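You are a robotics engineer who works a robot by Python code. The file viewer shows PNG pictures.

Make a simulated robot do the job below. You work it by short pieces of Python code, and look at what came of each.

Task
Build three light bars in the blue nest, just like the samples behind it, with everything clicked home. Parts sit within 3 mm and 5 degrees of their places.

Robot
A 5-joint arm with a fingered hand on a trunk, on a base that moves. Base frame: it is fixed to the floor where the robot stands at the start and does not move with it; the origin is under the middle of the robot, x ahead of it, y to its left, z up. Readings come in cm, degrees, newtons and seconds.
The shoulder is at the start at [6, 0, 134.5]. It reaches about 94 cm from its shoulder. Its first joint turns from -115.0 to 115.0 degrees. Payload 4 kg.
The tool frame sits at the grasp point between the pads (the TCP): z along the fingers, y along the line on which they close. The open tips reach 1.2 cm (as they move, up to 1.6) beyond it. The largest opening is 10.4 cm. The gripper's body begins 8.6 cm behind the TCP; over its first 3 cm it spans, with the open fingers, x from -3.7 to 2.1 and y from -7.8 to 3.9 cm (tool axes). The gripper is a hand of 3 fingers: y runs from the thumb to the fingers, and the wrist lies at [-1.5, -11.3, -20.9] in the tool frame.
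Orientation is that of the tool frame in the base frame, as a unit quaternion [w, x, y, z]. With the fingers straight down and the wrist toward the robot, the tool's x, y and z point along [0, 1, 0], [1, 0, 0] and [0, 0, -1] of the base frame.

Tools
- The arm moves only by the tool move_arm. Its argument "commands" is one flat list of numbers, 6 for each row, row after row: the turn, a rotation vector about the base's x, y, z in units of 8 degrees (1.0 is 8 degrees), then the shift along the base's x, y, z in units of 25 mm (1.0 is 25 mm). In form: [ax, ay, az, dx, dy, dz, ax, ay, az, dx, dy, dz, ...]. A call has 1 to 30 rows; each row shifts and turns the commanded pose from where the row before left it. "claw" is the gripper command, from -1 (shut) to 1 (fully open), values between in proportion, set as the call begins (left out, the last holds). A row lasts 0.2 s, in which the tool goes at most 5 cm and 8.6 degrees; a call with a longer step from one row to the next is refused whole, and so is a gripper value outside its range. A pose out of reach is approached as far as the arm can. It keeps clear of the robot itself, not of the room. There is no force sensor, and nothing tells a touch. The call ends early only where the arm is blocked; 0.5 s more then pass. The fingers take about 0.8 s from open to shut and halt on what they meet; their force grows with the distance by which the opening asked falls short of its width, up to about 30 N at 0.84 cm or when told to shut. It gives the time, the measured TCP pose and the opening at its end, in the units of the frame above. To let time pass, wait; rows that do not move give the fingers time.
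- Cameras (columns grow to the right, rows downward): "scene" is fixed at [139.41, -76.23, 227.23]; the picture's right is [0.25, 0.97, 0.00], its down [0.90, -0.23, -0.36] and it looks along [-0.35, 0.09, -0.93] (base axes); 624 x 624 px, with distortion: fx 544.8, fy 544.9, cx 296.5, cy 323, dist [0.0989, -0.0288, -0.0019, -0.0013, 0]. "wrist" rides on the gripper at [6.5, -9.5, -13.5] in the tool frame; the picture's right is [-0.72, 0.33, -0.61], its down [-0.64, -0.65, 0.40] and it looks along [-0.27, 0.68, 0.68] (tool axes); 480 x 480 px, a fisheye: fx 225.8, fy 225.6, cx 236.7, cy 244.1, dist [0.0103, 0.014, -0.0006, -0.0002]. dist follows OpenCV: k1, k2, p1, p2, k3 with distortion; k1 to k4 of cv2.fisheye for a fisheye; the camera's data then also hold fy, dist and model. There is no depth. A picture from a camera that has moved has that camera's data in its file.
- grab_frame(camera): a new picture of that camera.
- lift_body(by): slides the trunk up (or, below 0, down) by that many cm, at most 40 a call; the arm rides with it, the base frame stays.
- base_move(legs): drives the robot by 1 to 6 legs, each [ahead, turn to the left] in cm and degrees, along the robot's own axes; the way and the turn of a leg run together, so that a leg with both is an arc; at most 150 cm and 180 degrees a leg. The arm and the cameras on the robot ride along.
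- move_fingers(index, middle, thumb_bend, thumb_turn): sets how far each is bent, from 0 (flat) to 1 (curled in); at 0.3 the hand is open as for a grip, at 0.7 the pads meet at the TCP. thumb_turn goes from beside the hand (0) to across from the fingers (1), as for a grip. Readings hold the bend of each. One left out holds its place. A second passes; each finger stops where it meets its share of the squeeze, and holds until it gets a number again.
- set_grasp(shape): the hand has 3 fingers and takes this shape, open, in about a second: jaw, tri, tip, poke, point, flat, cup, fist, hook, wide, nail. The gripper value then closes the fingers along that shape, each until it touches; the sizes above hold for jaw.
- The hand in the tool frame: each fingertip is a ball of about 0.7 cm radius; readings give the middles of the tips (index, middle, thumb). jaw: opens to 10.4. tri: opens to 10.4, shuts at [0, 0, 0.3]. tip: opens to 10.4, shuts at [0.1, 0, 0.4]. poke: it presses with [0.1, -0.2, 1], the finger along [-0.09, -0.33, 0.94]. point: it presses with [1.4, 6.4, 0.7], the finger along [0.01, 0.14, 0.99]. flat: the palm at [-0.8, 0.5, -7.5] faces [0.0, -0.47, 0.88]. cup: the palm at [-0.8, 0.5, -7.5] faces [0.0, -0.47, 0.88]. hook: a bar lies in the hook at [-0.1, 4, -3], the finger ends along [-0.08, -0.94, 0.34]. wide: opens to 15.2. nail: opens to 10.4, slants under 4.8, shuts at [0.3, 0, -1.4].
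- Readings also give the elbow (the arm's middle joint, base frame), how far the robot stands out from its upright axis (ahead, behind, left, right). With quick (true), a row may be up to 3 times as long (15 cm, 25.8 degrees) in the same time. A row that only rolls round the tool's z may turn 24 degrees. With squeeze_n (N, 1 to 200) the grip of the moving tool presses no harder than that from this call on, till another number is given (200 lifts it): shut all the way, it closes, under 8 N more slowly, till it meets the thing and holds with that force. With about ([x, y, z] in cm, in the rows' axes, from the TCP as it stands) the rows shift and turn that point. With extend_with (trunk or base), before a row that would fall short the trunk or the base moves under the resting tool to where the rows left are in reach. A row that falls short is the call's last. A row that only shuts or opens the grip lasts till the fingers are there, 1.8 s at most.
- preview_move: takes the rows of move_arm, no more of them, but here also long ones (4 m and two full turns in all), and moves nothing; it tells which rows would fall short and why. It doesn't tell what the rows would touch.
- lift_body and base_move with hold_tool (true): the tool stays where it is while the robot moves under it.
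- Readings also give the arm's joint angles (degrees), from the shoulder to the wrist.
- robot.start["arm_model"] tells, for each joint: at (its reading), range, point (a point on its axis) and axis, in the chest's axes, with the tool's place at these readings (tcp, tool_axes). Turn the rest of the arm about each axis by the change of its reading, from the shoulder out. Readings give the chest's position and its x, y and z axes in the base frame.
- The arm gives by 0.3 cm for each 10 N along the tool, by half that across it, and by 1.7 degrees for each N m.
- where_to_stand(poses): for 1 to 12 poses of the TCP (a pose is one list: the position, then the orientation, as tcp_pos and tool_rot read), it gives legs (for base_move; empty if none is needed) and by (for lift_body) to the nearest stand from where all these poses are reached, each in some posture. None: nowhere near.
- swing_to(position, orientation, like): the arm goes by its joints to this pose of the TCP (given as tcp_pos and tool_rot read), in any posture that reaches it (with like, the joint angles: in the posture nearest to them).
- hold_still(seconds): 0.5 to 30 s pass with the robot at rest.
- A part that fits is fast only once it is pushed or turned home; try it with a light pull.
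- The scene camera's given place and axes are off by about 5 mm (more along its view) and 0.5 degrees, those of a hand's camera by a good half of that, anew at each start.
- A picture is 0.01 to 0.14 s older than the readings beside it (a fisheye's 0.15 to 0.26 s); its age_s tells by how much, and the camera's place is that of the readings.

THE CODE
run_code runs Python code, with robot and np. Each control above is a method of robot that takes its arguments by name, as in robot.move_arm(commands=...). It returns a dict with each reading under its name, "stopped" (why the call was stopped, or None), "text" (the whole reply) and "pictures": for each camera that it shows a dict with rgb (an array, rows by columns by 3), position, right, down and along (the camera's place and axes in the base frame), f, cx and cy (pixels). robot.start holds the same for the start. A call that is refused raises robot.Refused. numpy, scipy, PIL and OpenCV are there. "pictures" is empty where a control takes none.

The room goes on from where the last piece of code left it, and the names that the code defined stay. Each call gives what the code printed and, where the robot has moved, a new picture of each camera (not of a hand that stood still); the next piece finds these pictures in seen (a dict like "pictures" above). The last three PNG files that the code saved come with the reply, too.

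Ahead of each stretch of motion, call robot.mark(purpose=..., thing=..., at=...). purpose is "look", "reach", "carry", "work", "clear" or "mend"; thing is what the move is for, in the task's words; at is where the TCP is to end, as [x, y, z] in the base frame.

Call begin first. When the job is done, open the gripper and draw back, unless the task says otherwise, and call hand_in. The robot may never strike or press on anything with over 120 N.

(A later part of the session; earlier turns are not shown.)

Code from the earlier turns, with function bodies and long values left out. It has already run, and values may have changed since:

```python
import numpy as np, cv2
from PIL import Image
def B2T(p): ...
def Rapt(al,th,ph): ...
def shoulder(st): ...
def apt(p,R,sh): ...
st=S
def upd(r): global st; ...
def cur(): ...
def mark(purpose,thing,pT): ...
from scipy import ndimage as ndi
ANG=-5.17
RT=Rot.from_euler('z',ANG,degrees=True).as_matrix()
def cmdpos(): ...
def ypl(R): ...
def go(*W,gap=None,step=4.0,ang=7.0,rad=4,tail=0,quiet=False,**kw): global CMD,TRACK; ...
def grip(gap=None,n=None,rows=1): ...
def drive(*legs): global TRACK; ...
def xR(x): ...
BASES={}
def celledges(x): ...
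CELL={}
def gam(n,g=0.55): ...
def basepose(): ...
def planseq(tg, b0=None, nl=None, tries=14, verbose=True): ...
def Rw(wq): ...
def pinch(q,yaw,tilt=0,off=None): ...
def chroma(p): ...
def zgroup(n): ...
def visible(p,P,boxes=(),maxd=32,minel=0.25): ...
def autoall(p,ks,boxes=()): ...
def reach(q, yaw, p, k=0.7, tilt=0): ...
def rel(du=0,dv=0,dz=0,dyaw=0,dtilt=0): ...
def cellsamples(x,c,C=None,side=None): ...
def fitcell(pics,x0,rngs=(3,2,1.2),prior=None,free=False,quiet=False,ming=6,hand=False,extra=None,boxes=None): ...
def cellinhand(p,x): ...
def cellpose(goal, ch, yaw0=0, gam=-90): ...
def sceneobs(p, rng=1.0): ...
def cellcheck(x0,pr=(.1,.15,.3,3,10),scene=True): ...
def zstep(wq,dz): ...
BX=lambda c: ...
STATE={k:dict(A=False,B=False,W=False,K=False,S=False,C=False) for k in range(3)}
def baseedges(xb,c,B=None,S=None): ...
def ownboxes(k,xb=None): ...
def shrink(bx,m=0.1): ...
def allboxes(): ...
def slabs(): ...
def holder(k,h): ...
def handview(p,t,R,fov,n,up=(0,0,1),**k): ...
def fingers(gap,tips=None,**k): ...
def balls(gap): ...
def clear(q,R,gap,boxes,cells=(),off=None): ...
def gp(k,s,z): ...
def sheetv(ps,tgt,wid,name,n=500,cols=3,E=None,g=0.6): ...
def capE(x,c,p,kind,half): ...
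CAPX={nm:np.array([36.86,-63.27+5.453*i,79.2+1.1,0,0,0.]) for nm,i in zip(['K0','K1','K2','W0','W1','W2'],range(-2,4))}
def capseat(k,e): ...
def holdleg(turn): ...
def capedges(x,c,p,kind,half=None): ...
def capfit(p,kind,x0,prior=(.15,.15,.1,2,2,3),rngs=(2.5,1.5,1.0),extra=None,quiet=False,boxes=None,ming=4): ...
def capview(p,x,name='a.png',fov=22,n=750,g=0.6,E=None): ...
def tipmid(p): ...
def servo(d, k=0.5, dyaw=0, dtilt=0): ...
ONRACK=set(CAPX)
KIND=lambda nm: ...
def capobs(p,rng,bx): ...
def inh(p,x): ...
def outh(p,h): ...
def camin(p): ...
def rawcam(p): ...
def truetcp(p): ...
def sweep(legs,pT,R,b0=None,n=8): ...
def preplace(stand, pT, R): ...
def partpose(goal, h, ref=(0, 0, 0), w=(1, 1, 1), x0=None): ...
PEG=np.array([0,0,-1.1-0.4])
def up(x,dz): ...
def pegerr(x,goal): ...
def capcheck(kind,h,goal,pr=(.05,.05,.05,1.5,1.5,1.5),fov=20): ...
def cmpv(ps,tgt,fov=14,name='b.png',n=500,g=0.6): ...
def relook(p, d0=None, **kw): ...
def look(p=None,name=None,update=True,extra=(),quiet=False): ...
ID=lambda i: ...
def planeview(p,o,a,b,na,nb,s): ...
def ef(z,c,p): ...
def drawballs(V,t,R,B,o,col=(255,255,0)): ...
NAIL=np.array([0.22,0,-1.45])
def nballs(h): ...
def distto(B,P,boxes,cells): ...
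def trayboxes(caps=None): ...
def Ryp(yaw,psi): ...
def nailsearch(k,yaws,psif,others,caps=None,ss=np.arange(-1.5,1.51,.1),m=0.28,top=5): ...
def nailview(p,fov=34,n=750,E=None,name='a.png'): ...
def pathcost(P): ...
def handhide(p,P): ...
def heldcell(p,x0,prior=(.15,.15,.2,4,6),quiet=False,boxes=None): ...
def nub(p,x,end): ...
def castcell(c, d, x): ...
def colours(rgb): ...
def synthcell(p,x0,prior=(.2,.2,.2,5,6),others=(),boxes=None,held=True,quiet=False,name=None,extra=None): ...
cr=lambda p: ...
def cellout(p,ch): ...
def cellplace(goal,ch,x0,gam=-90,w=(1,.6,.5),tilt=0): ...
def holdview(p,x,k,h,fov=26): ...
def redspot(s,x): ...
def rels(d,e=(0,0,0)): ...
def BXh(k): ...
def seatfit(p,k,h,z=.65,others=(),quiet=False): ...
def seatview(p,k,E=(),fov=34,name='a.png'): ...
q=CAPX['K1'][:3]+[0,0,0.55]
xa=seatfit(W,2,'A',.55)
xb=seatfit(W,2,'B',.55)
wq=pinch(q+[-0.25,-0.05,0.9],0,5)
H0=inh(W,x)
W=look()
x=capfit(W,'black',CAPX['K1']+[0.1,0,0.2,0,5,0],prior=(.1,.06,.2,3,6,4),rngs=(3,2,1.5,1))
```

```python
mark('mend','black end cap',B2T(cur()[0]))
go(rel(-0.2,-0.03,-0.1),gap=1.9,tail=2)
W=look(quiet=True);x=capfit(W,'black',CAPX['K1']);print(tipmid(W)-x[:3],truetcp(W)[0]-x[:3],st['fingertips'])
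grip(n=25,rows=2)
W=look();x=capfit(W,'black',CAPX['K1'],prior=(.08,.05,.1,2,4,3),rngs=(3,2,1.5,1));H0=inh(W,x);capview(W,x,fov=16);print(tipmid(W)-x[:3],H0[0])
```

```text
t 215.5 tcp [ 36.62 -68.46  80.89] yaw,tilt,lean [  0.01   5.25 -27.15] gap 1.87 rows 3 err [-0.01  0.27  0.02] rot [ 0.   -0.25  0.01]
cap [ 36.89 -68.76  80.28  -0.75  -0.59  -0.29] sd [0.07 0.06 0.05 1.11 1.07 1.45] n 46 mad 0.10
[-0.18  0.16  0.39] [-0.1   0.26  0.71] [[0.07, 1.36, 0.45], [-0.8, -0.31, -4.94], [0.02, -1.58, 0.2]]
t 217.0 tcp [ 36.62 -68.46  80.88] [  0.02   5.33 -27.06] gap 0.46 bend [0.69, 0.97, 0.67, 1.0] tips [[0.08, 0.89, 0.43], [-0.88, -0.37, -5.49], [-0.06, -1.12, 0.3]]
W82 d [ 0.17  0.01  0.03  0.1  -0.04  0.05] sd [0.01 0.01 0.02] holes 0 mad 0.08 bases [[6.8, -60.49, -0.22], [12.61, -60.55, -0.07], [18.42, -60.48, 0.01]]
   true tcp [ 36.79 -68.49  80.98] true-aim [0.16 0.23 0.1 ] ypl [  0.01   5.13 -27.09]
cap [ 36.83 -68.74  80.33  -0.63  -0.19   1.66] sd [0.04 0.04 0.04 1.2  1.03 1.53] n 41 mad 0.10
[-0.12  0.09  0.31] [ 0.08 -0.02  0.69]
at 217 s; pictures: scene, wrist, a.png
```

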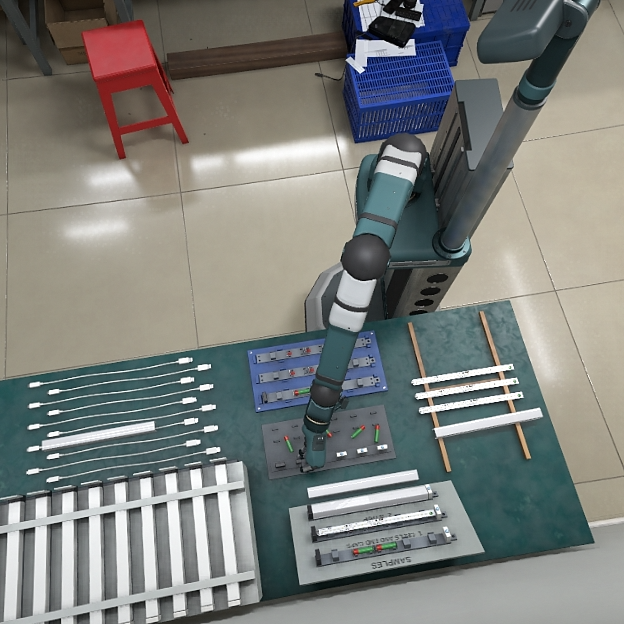

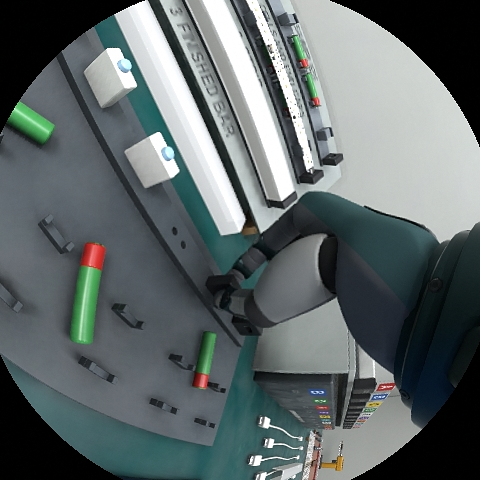

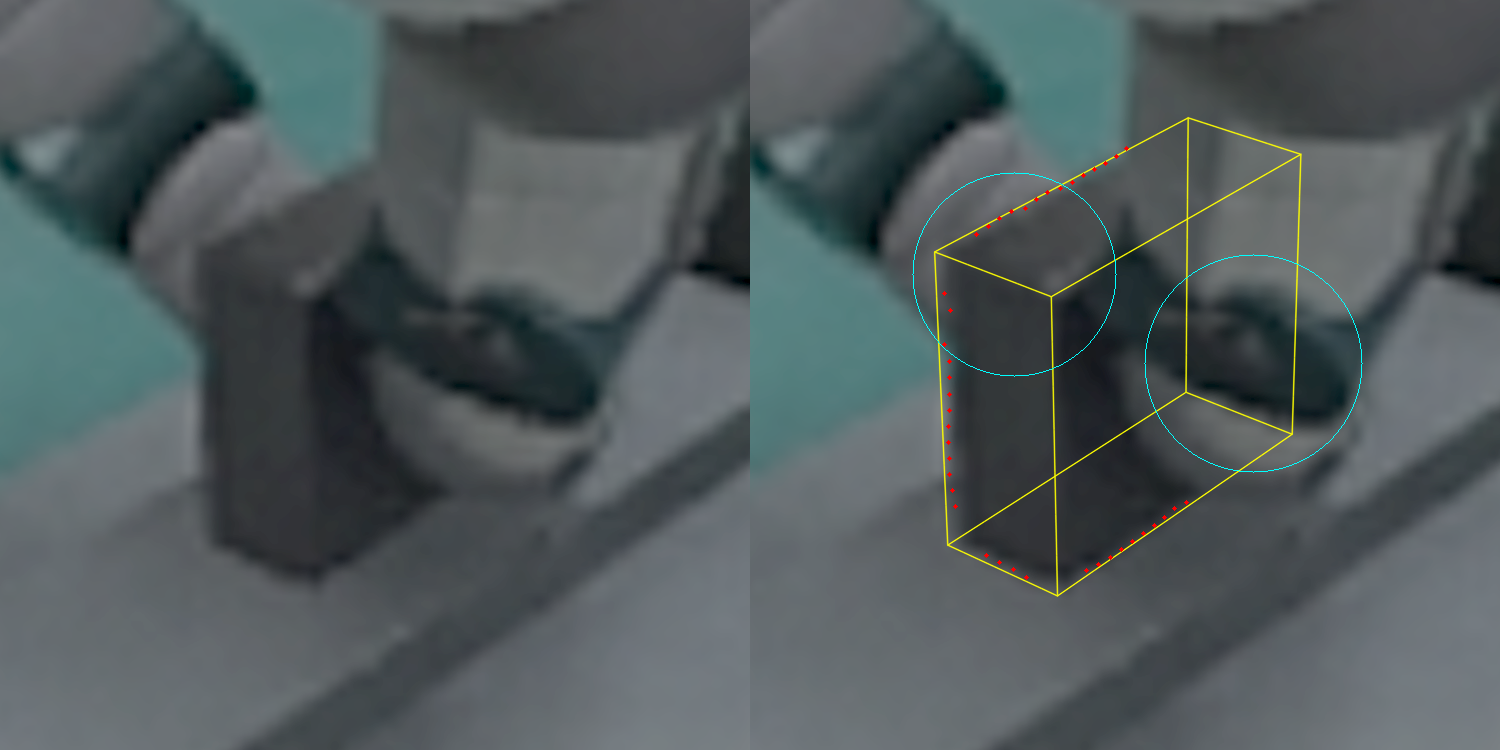

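```python
x=capfit(W,'black',CAPX['K1']-[0.01,0,0.0,0,0,0],prior=(.04,.03,.03,1,2,2));H0=inh(W,x);ONRACK.discard('K1')
a=apt(*cur(),shoulder(st));psi=ypl(cur()[1])[0]-(a[0]-ANG);print(a,psi)
CELL[4]=np.array([29.68,-60.55,79.15,31,0]);CELL[2]=np.array([31.6,-71.04,79.15,193.8,0])
for nl,yp in (([2,1],(91,31)),([2,0],(90,35))):
    out=planseq([([12.61,-75.52,81.4],88.5,psi),([29.7,-61.0,78.0],*yp)],nl=nl,tries=8)
```

```text
cap [ 36.84 -68.74  80.32  -0.24   0.14   1.7 ] sd [0.02 0.02 0.02 0.79 0.83 1.16] n 42 mad 0.11
[-33.87  49.29  36.75   0.06] 28.721554741146214
cost 123.5
  legs [[74.1, 2.3], [22.7, 66.1]] stand [ -21.65 -120.69  -29.14] al 60 off 0.05 s 42.7 q 89 pen 0.01
  legs [[7.2, 5.6]] stand [ -15.23 -123.87  -23.5 ] al 60 off -0.39 s 62.3 q 83 pen 0.69
cost 108.1
  legs [[67.5, 9.3], [21.1, 59.8]] stand [ -16.3  -112.62  -28.48] al 60 off 0.61 s 33.0 q 88 pen 0.02
  legs [] stand [ -16.3  -112.62  -28.48] al 55 off -0.63 s 53.1 q 83 pen 0.00
at 217 s; pictures: none, as the robot has not moved
```

```python
out=planseq([([12.61,-75.52,81.4],88.5,psi),([29.7,-61.0,78.0],88,28)],nl=[2,1],tries=8)
def toLeft(out,pT,al,a,z=96.5):
    Rn=Rapt(al,a[1],a[2]);q,Rp=preplace(out[0][1],np.r_[pT[:2],z],Rn);S_=sweep(out[0][0],q,Rp);print(q,'max u %.1f'%S_[:,0].max(),S_[:,2:].min(0));return q,S_
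q,S_=toLeft(out,np.array([12.6,-75.5]),88.5-psi,a,88)
```

```text
cost 127.3
  legs [[74.1, 2.4], [22.7, 66.1]] stand [ -21.62 -120.64  -29.05] al 60 off 0.05 s 42.6 q 89 pen 0.01
  legs [[7.4, 7.9]] stand [ -14.96 -123.76  -21.14] al 60 off -0.51 s 62.4 q 81 pen 1.28
[ 31.09 -43.37  88.  ] max u 31.2 [ 4.39 12.29  3.76]
at 217 s; pictures: none, as the robot has not moved
```

```python
mark('carry','black end cap',capseat(1,'K')[:3]+[0,0,.7])
w0=rel()
go(zstep(w0,1.1),step=0.7,quiet=True)
go(zstep(w0,5.5),[q[0],q[1],88,a[1],a[2]],step=4.5,rad=4)
print(sweep(out[0][0],B2T(cur()[0]),RT.T@cur()[1])[:,2:].min(0))
drive(*out[0][0]);print(basepose())
W=look();x1=outh(W,H0);x=capfit(W,'black',x1,prior=(.08,.08,.08,2.5,2.5,2.5));H1=inh(W,x);print(H1[0]-H0[0],x-x1);capview(W,x,fov=16)
```

```text
t 220.1 tcp [ 31.03 -43.36  88.34] yaw,tilt,lean [ 20.22   5.5  -27.21] gap 0.47 rows 8 err [-0.06  0.01  0.34] rot [-0.04 -0.22  0.07]
[ 4.45 12.35  4.1 ]
t 227.1 tcpT [ 12.77 -75.17  88.33] al,th,ph,off [59.12 49.47 36.95  0.05] gap 0.43 shT [ -16.74 -122.75  118.5 ] head -29.63 q [-88.9, 45.7, 0.0, 117.9, 0.0, -33.0, -36.8]
[ -21.92 -119.77  -29.63]
W83 d [ 0.06 -0.19  0.15 -0.08  0.   -0.13] sd [0.02 0.01 0.02] holes 4 mad 0.10 bases [[6.8, -60.47, -0.15], [12.61, -60.54, -0.08], [18.41, -60.5, 0.01]]
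   true tcp [ 12.74 -75.36  88.5 ] true-aim [ 0.02 -0.07  0.13] ypl [ 87.85   5.33 -27.22]
cap [ 12.97 -75.27  87.84  -0.33  -1.7   88.79] sd [0.05 0.05 0.04 1.04 1.56 1.58] n 37 mad 0.07
[ 0.03  0.05 -0.01] [-0.02  0.05 -0.   -0.09 -1.38 -0.73]
at 227 s; pictures: scene, wrist, a.png
```

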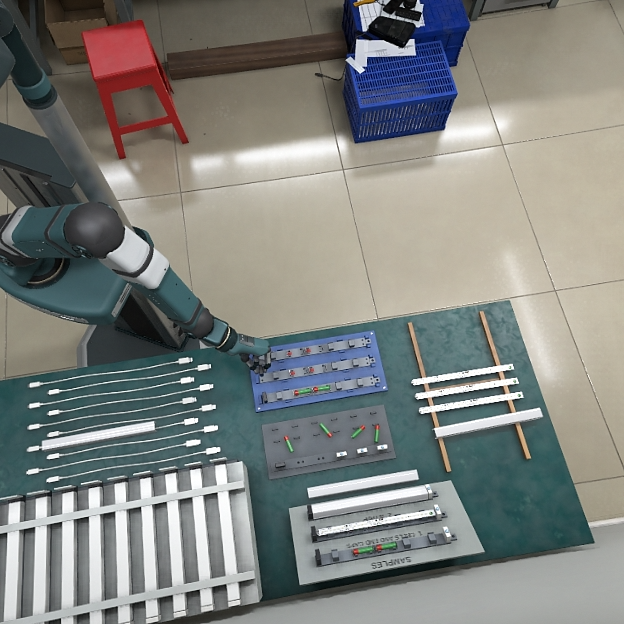

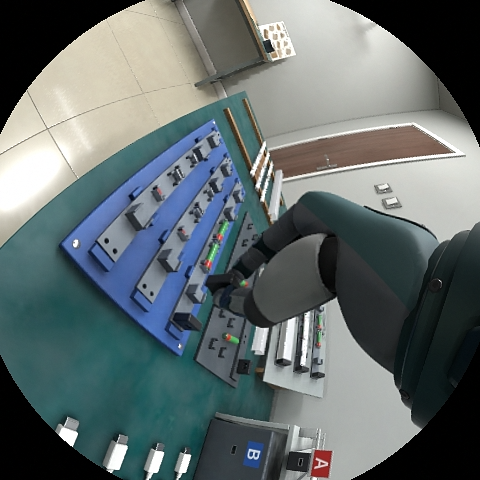

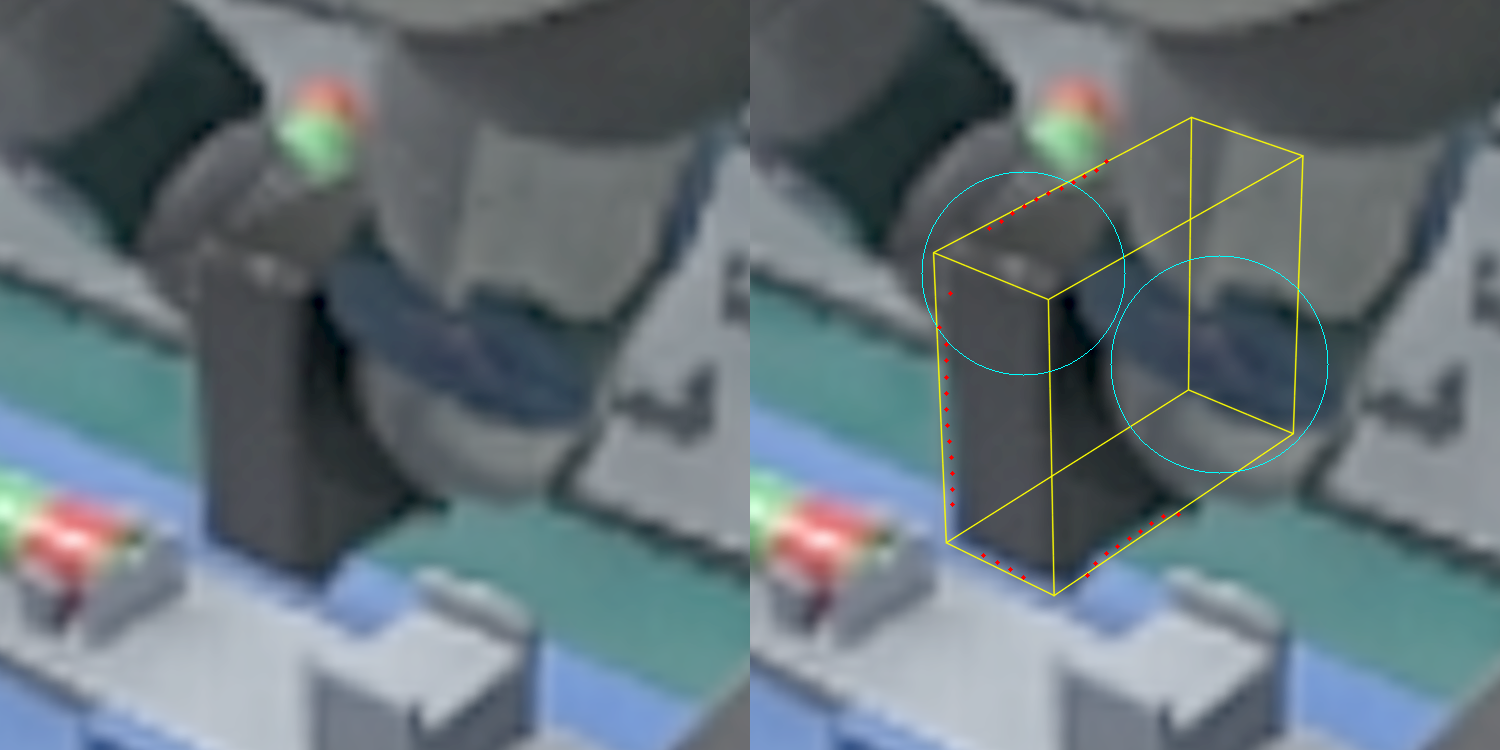

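```python
def capseat(k,e): return np.r_[BASES[k][:3]+xR(BASES[k])@[0,14.97*(1 if e=='W' else -1),1.16],0,0,90+BASES[k][5]]
def offs(p): return truetcp(p)[0]-B2T(cmdpos())
goal=capseat(1,'K');wq=partpose(up(goal,0.85),H1,PEG);print(partpose.err);wq[:3]=list(np.array(wq[:3])-[0,-0.1,0.15])
go(zstep(wq,2),wq,tail=2,step=2.5,rad=1.5)
STATE[1]['K']=True
W,x,e=capcheck('black',H1,lambda:capseat(1,'K'))
```

```text
[-0.41 -0.68 -0.8 ]
t 229.0 tcp [ 12.35 -75.44  82.01] yaw,tilt,lean [ 88.24   4.12 -26.65] gap 0.43 rows 6 err [-0.01  0.03  0.05] rot [ 0.09 -0.02  0.08]
W84 d [-0.11  0.   -0.    0.01 -0.03  0.02] sd [0.02 0.01 0.02] holes 2 mad 0.11 bases [[6.82, -60.48, -0.17], [12.59, -60.55, -0.06], [18.4, -60.53, 0.02]]
   true tcp [ 12.36 -75.5   82.02] true-aim [ 0.01 -0.02  0.06] ypl [ 88.22   4.19 -26.65]
cap [ 12.58 -75.42  81.34   0.02  -0.07  88.16] sd [0.03 0.03 0.03 0.87 1.17 1.19] n 40 mad 0.17
peg err [-0.01  0.1   0.35] rot [ 0.06 -0.03 -1.77] moved in hand [ 0.01 -0.    0.01] gap 0.43
at 229 s; pictures: scene, wrist, a.png
```

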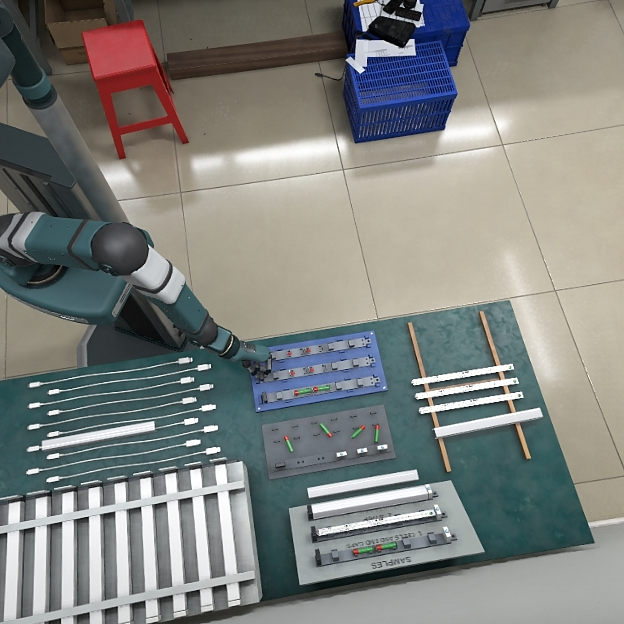

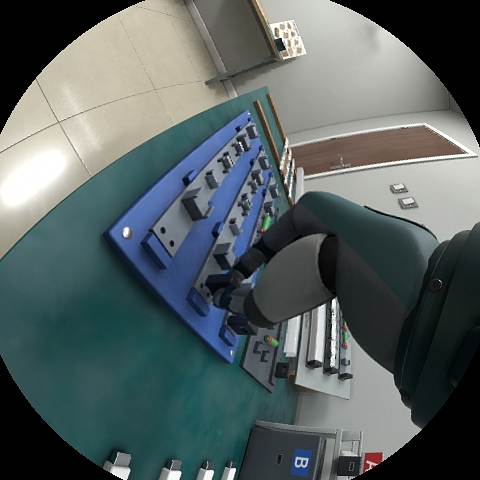

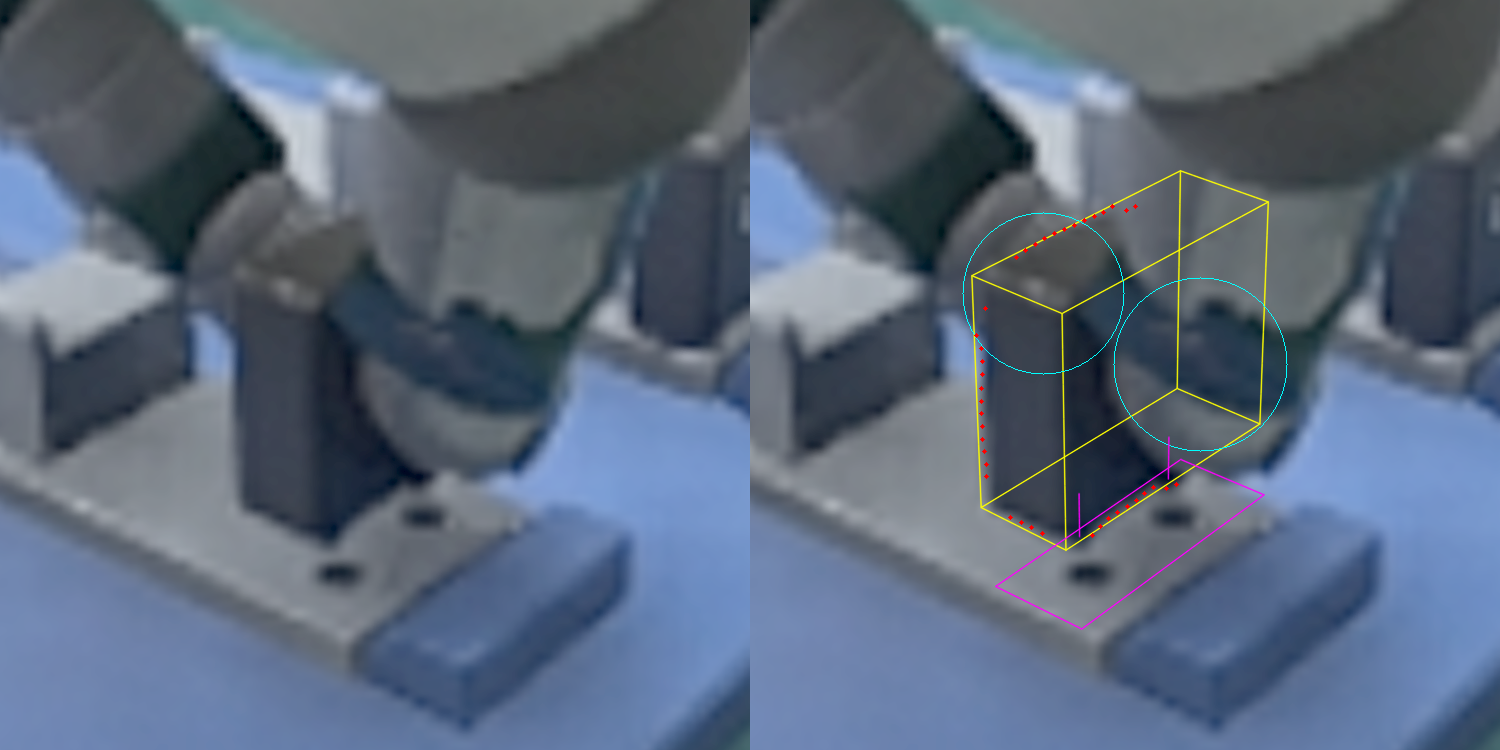

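```python
w1=rel(0.01,-0.1,-0.2);go(w1,zstep(w1,-0.5),step=0.3,rad=0.1,tail=2)
W,x,e=capcheck('black',H1,lambda:capseat(1,'K'))
def flush(p,k,e):
    c=capseat(k,e);im=planeview(p,[BASES[k][0]-1.29,c[1]+1.3,82.4],[0,-1,0],[0,0,-1],2.6,3.8,100);return im
Wa=W
```

```text
t 230.6 tcp [ 12.54 -75.59  81.18] yaw,tilt,lean [ 88.17   4.27 -26.86] gap 0.44 rows 6 err [ 0.19 -0.01 -0.08] rot [ 0.23 -0.19 -0.01]
W85 d [-0.12 -0.02 -0.06 -0.05  0.06 -0.04] sd [0.02 0.01 0.02] holes 2 mad 0.13 bases [[6.81, -60.48, -0.15], [12.6, -60.59, -0.04], [18.38, -60.54, 0.05]]
   true tcp [ 12.45 -75.6   81.26] true-aim [ 0.1  -0.01  0.  ] ypl [ 88.17   4.15 -26.73]
cap [ 12.68 -75.49  80.59   1.01  -2.02  88.53] sd [0.03 0.03 0.03 0.79 1.13 1.15] n 37 mad 0.12
peg err [ 0.11  0.1  -0.4 ] rot [ 1.94 -0.65 -1.41] moved in hand [-0.01  0.02  0.01] gap 0.44
at 231 s; pictures: scene, wrist, a.png
```

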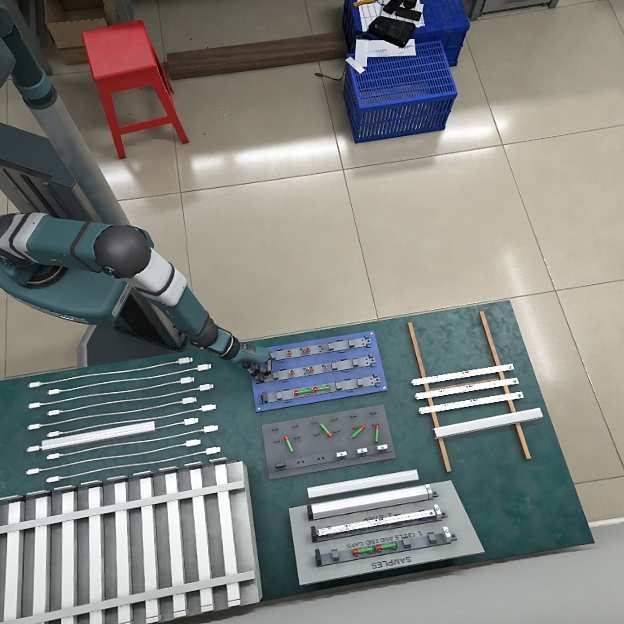

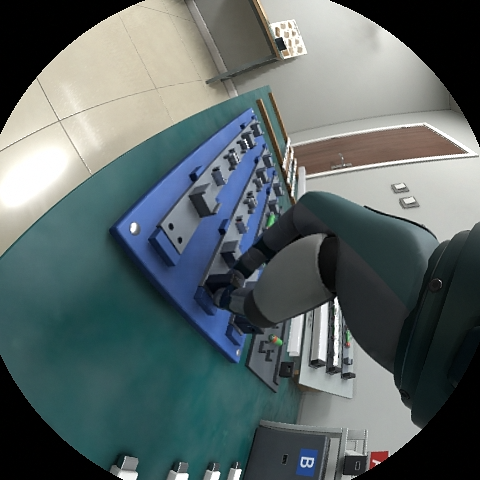

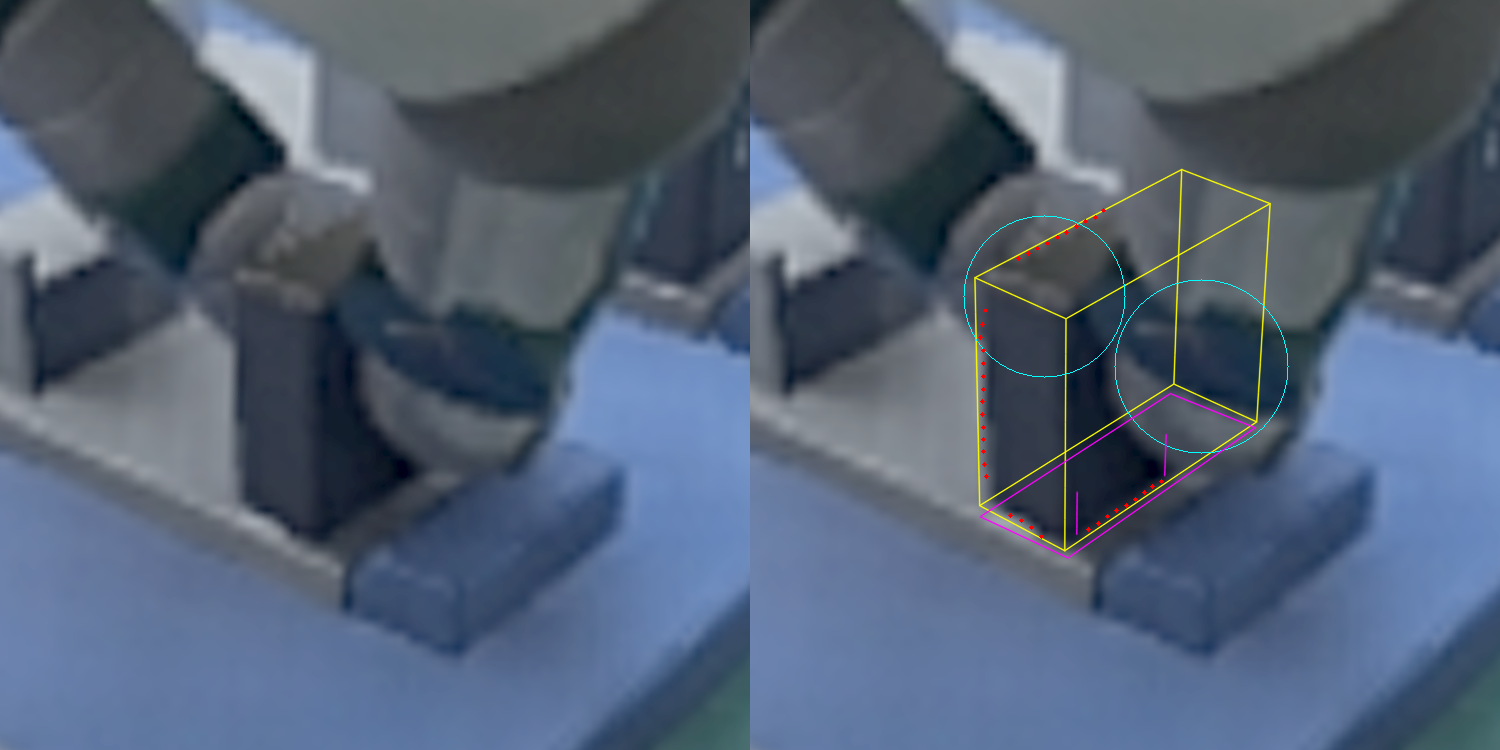

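```python
mark('work','black end cap',B2T(cur()[0])-[0,0,0.2])
go(rel(-0.05,-0.05,-1.25),step=0.45,tail=2)
W,x,e=capcheck('black',H1,lambda:capseat(1,'K'),pr=(.08,.08,.2,2,2,2));print(st['fingertips']);Wb=W
Image.fromarray(np.hstack([flush(Wa,1,'K'),flush(Wb,1,'K'),flush(ID('W56'),2,'K'),flush(ID('W57'),2,'K'),flush(ID('W60'),2,'K'),flush(Wb,2,'K')])).save('b.png');gam('b.png',.6)
```

```text
t 231.8 tcp [ 12.26 -75.6   80.96] yaw,tilt,lean [ 88.16   4.75 -26.97] gap 0.46 rows 6 err [-0.04  0.03  0.95] rot [ 0.71 -0.33 -0.02]
W86 d [-0.08 -0.13  0.   -0.03 -0.   -0.02] sd [0.02 0.02 0.02] holes 2 mad 0.13 bases [[6.82, -60.48, -0.17], [12.57, -60.59, -0.05], [18.38, -60.54, 0.05]]
   true tcp [ 12.35 -75.65  80.96] true-aim [ 0.05 -0.    0.96] ypl [ 88.18   4.76 -27.01]
cap [ 12.55 -75.57  80.13  -0.61  -1.09  89.31] sd [0.05 0.05 0.05 1.11 1.63 1.46] n 28 mad 0.18
peg err [ 0.01 -0.01 -0.86] rot [ 0.31 -1.08 -0.63] moved in hand [ 0.09 -0.02  0.13] gap 0.46
[[0.14, 0.89, 0.38], [-0.82, -0.23, -5.78], [-0.19, -0.87, 0.18]]
at 232 s; pictures: scene, wrist, a.png, b.png
```

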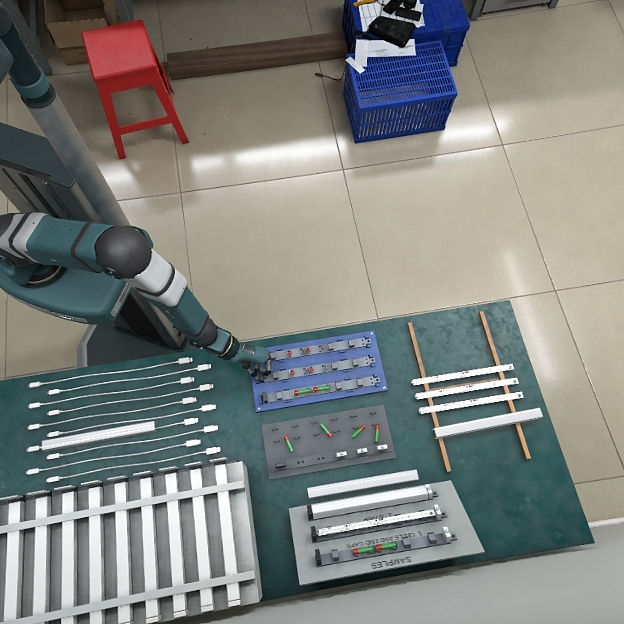

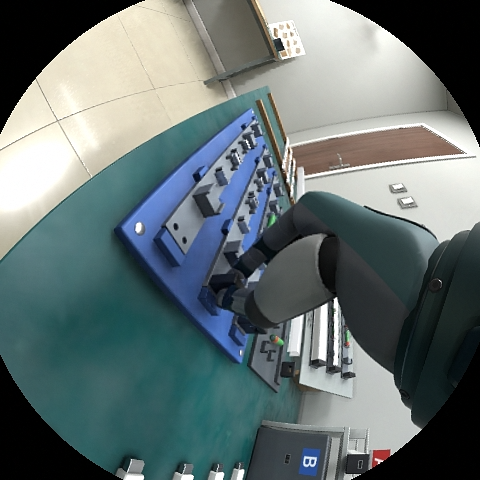

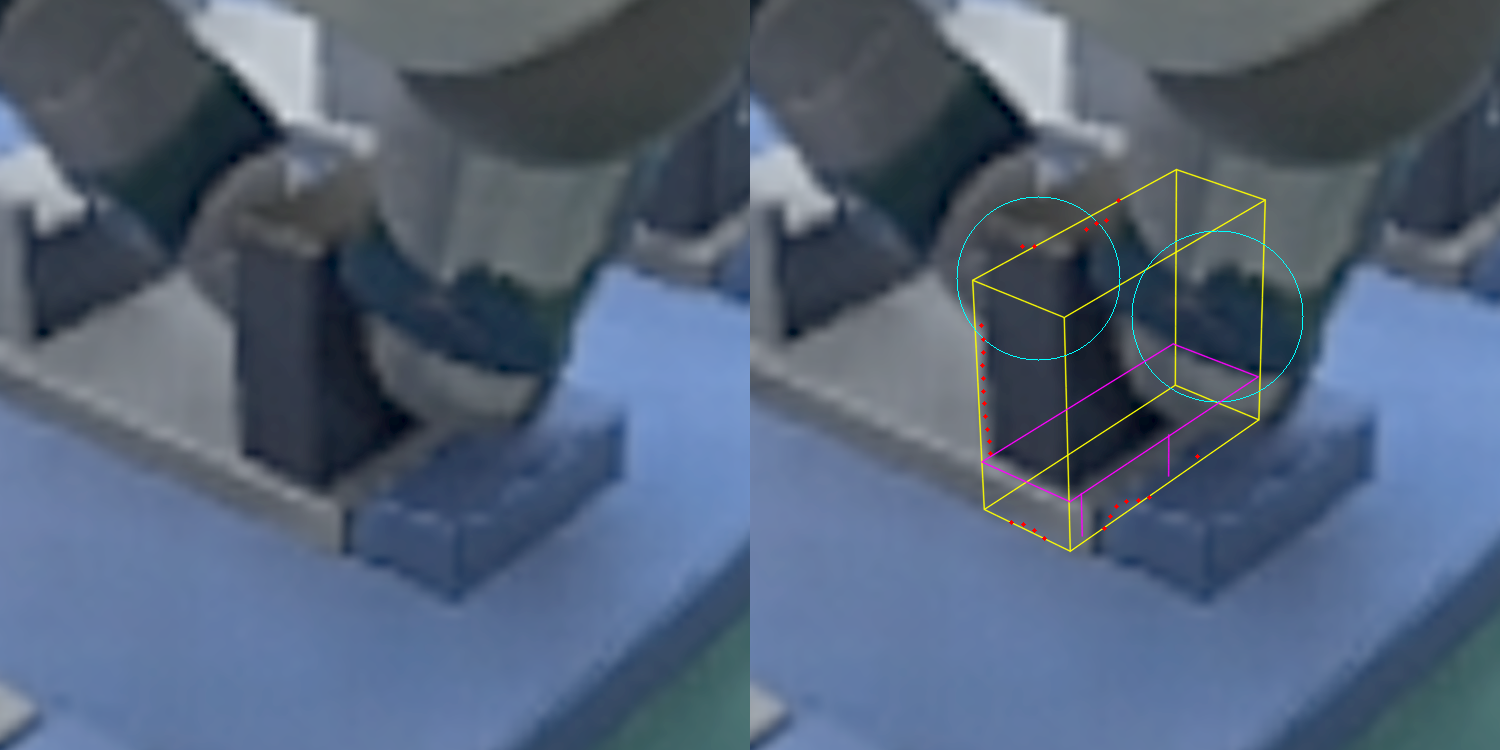

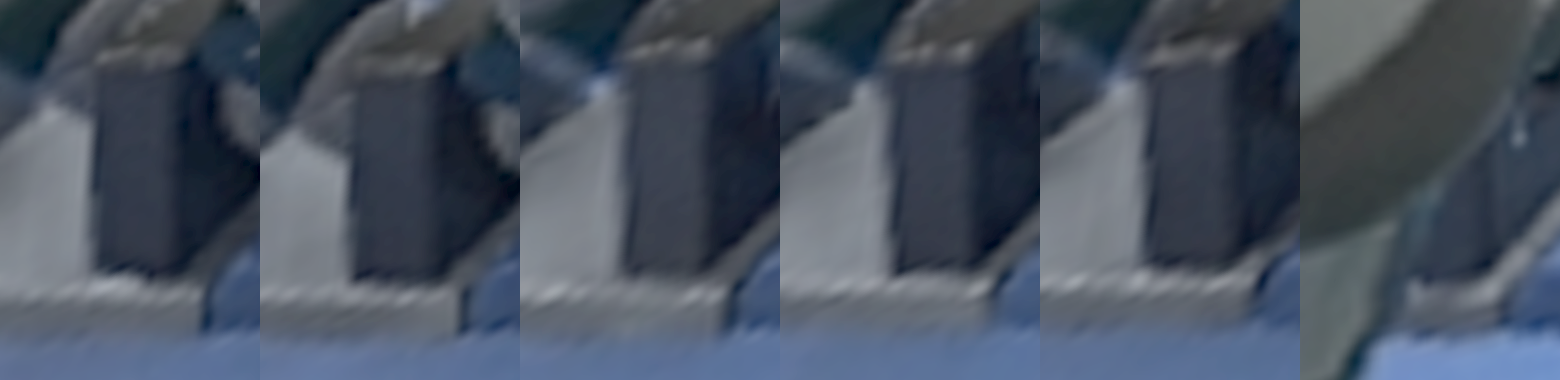

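```python
go(rel(0.03,0.03,1.55),step=0.6,tail=2)
W=look(update=False);Wc=W
cmpv([Wa,Wb,Wc],capseat(1,'K')[:3]-[0.6,0,0.5],fov=16,name='a.png')
```

```text
t 233.1 tcp [ 12.25 -75.61  81.47] yaw,tilt,lean [ 88.13   4.15 -26.65] gap 0.45 rows 6 err [-0.08  0.   -0.08] rot [ 0.11  0.04 -0.03]
W87 d [-0.12 -0.08 -0.09  0.02  0.13  0.01] sd [0.02 0.01 0.02] holes 2 mad 0.15 bases [[6.81, -60.49, -0.13], [12.68, -60.45, -0.0], [18.36, -60.58, 0.07]]
   true tcp [ 12.34 -75.64  81.56] true-aim [ 0.01 -0.02 -0.  ] ypl [ 88.21   4.24 -26.71]
   base 1 seems moved by [0.1  0.12 0.   0.   0.   0.05]
at 233 s; pictures: scene, wrist, a.png
```

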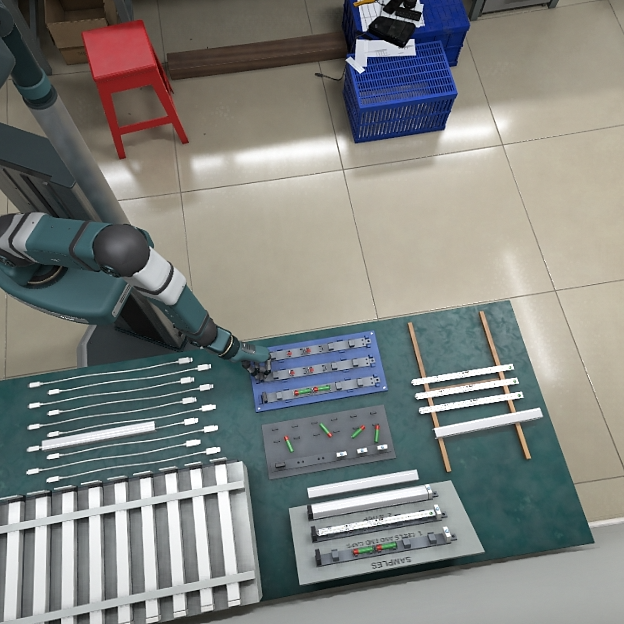

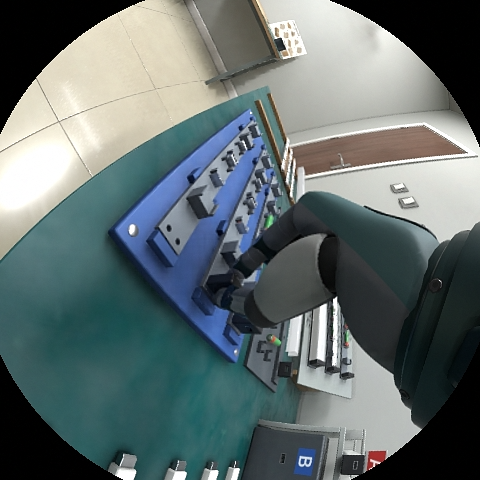

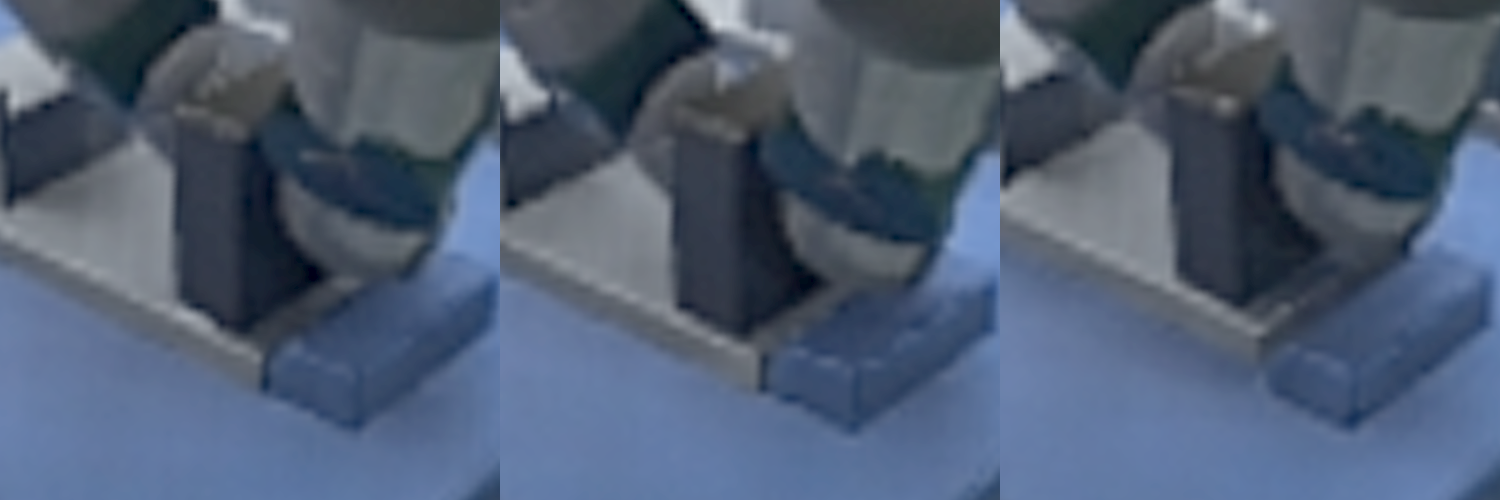

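```python
def flushnum(p,k,e):
    im=flush(p,k,e);L=im.astype(float).mean(2);pr=L[:,105:160].mean(1);B=(im[...,2].astype(float)-im[...,0])[:,20:160].mean(1)
    g=ndi.gaussian_filter1d(pr,4,order=1);gb=ndi.gaussian_filter1d(B,4,order=1)
    zb=82.4-(200+g[200:320].argmax())/100;zs=82.4-(260+gb[260:370].argmax())/100;zt=82.4-(10+g[10:110].argmin())/100
    print(p['id'],'cap bottom %.2f top %.2f base bottom %.2f  diff %.2f %.2f'%(zb,zt,zs,zb-zs,zt-zs));return im
Image.fromarray(np.hstack([cv2.resize(flushnum(p,k,'K'),None,fx=1.2,fy=1.2) for p,k in ((Wa,1),(Wb,1),(Wc,1),(ID('W58'),2),(ID('W61'),2))])).save('b.png');gam('b.png',.6)
```

```text
W85 cap bottom 79.63 top 81.78 base bottom 79.02  diff 0.61 2.76
W86 cap bottom 79.53 top 81.66 base bottom 78.99  diff 0.54 2.67
W87 cap bottom 79.90 top 82.01 base bottom 79.33  diff 0.57 2.68
W58 cap bottom 79.79 top 81.94 base bottom 79.06  diff 0.73 2.88
W61 cap bottom 80.04 top 82.19 base bottom 79.47  diff 0.57 2.72
at 233 s; pictures: b.png
```

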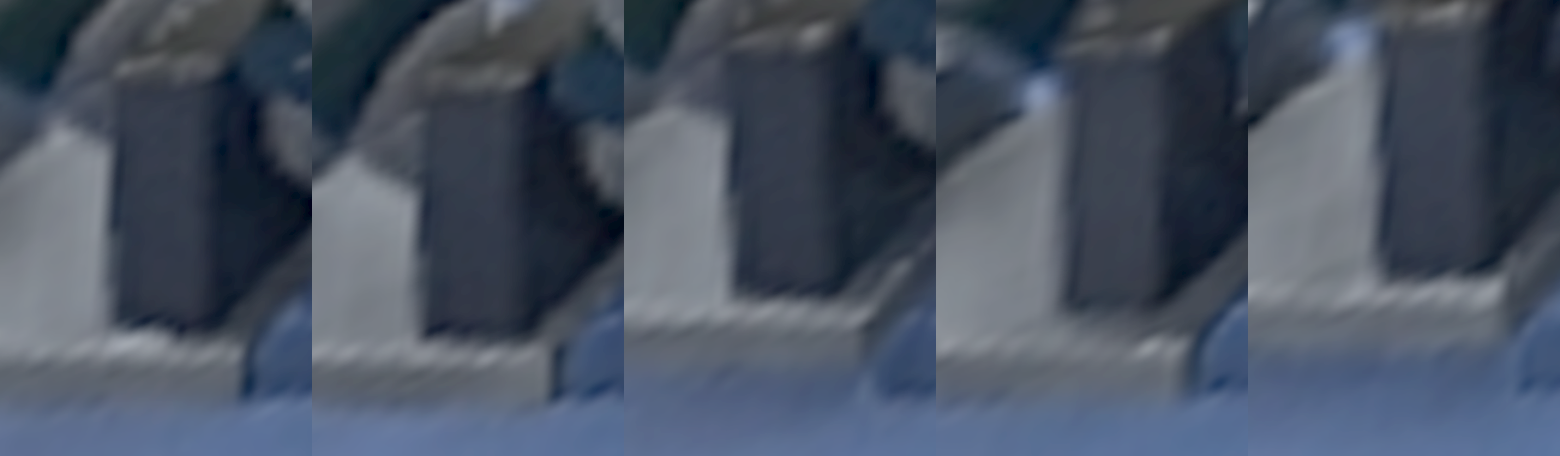

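```python
go(rel(0,0,-0.45),step=0.5,quiet=True)
mark('clear','black end cap',B2T(cur()[0])+[0,0,5])
grip(2.2)
go(rel(0,0,5),quiet=True)
q=gp(4,-0.9,80.9);mark('reach','cell',q-[0,0,3])
upd(robot.set_grasp(shape='nail'))
out=planseq([([29.7,-61.0,78.0],88,28)],nl=[1],tries=4)
print(sweep(out[0][0],B2T(cur()[0]),RT.T@cur()[1]).round(1)[-1])
drive(*out[0][0])
W=look();
for k in(2,4): print(synthcell(W,CELL[k],prior=(.2,.2,.03,4,1),held=False,quiet=True)-CELL[k])
x=capfit(W,'black',capseat(1,'K'),prior=(.05,.05,.2,2,2,2))
```

```text
t 234.9 tcp [ 12.27 -75.64  81.02] [ 88.14   4.15 -26.76] gap 2.31 bend [0.61, 0.95, 0.62, 1.0] tips [[0.02, 1.92, 0.37], [-0.79, -0.42, -4.95], [-0.05, -1.89, 0.24]]
cost 17.0
  legs [[7.9, 5.3]] stand [ -14.85 -123.37  -24.38] al 60 off -0.56 s 62.4 q 84 pen 1.49
[ 15.4 -76.2  15.9  28.1   1.8]
t 238.8 tcpT [ 15.09 -76.23  86.08] al,th,ph,off [64.54 48.17 37.04 -0.05] gap 8.95 shT [  -9.57 -125.8   118.54] head -24.43 q [-89.0, 48.7, 0.0, 117.0, 0.0, -33.8, -37.1]
W88 d [-0.05 -0.18  0.18 -0.03  0.04 -0.13] sd [0.01 0.01 0.01] holes 2 mad 0.12 bases [[6.79, -60.47, -0.15], [12.59, -60.57, -0.07], [18.39, -60.5, 0.08]]
   true tcp [ 15.12 -76.35  86.21] true-aim [ 0.01 -0.11  0.13] ypl [ 93.33   4.1  -26.73]
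[ 0.17  0.07 -0.01 12.9   6.  ]
[-0.05 -0.08 -0.04 -0.52 -1.45]
cap [ 12.58 -75.56  80.64  -0.65  -0.57  88.36] sd [0.02 0.03 0.04 0.65 0.97 0.77] n 65 mad 0.08
at 247 s; pictures: scene, wrist
```

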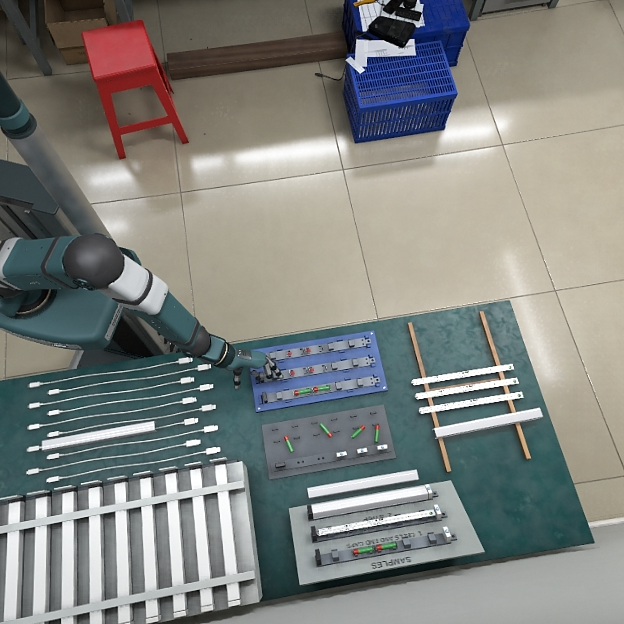

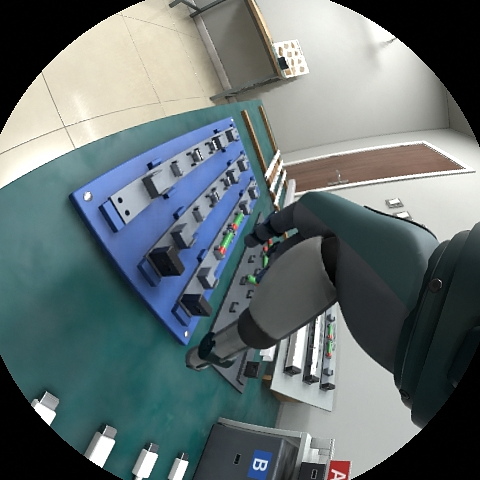

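```python
r=nailsearch(4,range(84,98,2),lambda y:y-60,[2,5,6])
q=gp(4,-0.85,80.9)+[-0.1,0.1,-0.1]
wq=pinch(q,89,0,off=NAIL);print(wq)
go([23,-68,85.5,wq[3],wq[4]],zstep(wq,2.5),wq,gap=2.6,rad=3,tail=2,squeeze_n=30)
W=look();xc=synthcell(W,CELL[4],prior=(.08,.08,.03,2,1),held=True,extra=None);nailview(W,E=celledges(CELL[4]));print(tipmid(W),gp(4,-.85,79.3),st['fingertips'])
```

```text
4 [[0.43, 90.0, -0.8, 1.75], [0.36, 90.0, -0.7, 1.75], [0.36, 90.0, -0.9, 1.75], [0.36, 88.0, -0.8, 1.79], [0.35, 92.0, -0.8, 1.72]]
[np.float64(29.666202279705058), np.float64(-60.90200465431668), np.float64(79.58065276841936), np.float64(43.69744080879866), np.float64(37.94129179182476)]
t 257.2 tcp [ 29.53 -61.09  79.41] yaw,tilt,lean [ 89.05  -0.05 -24.99] gap 2.46 rows 9 err [-0.13 -0.19 -0.17] rot [-0.05  0.15  0.05]
W89 d [ 0.08 -0.07  0.03 -0.03  0.01 -0.08] sd [0.   0.02 0.01] holes 2 mad 0.11 bases [[6.82, -60.52, -0.22], [12.58, -60.63, -0.14], [18.42, -60.57, 0.04]]
   true tcp [ 29.69 -61.09  79.52] true-aim [ 0.01 -0.19 -0.07] ypl [ 88.97  -0.25 -25.08]
cell [ 29.7  -60.61  79.09  30.07  -0.5 ] sd [0.03 0.02 0.02 0.26 0.35]
[ 28.85 -61.18  80.82] [ 28.95 -60.99  79.3 ] [[0.24, 1.81, -1.41], [-0.93, -0.46, -4.74], [0.17, -2.03, -1.66]]
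at 257 s; pictures: scene, wrist, a.png
```

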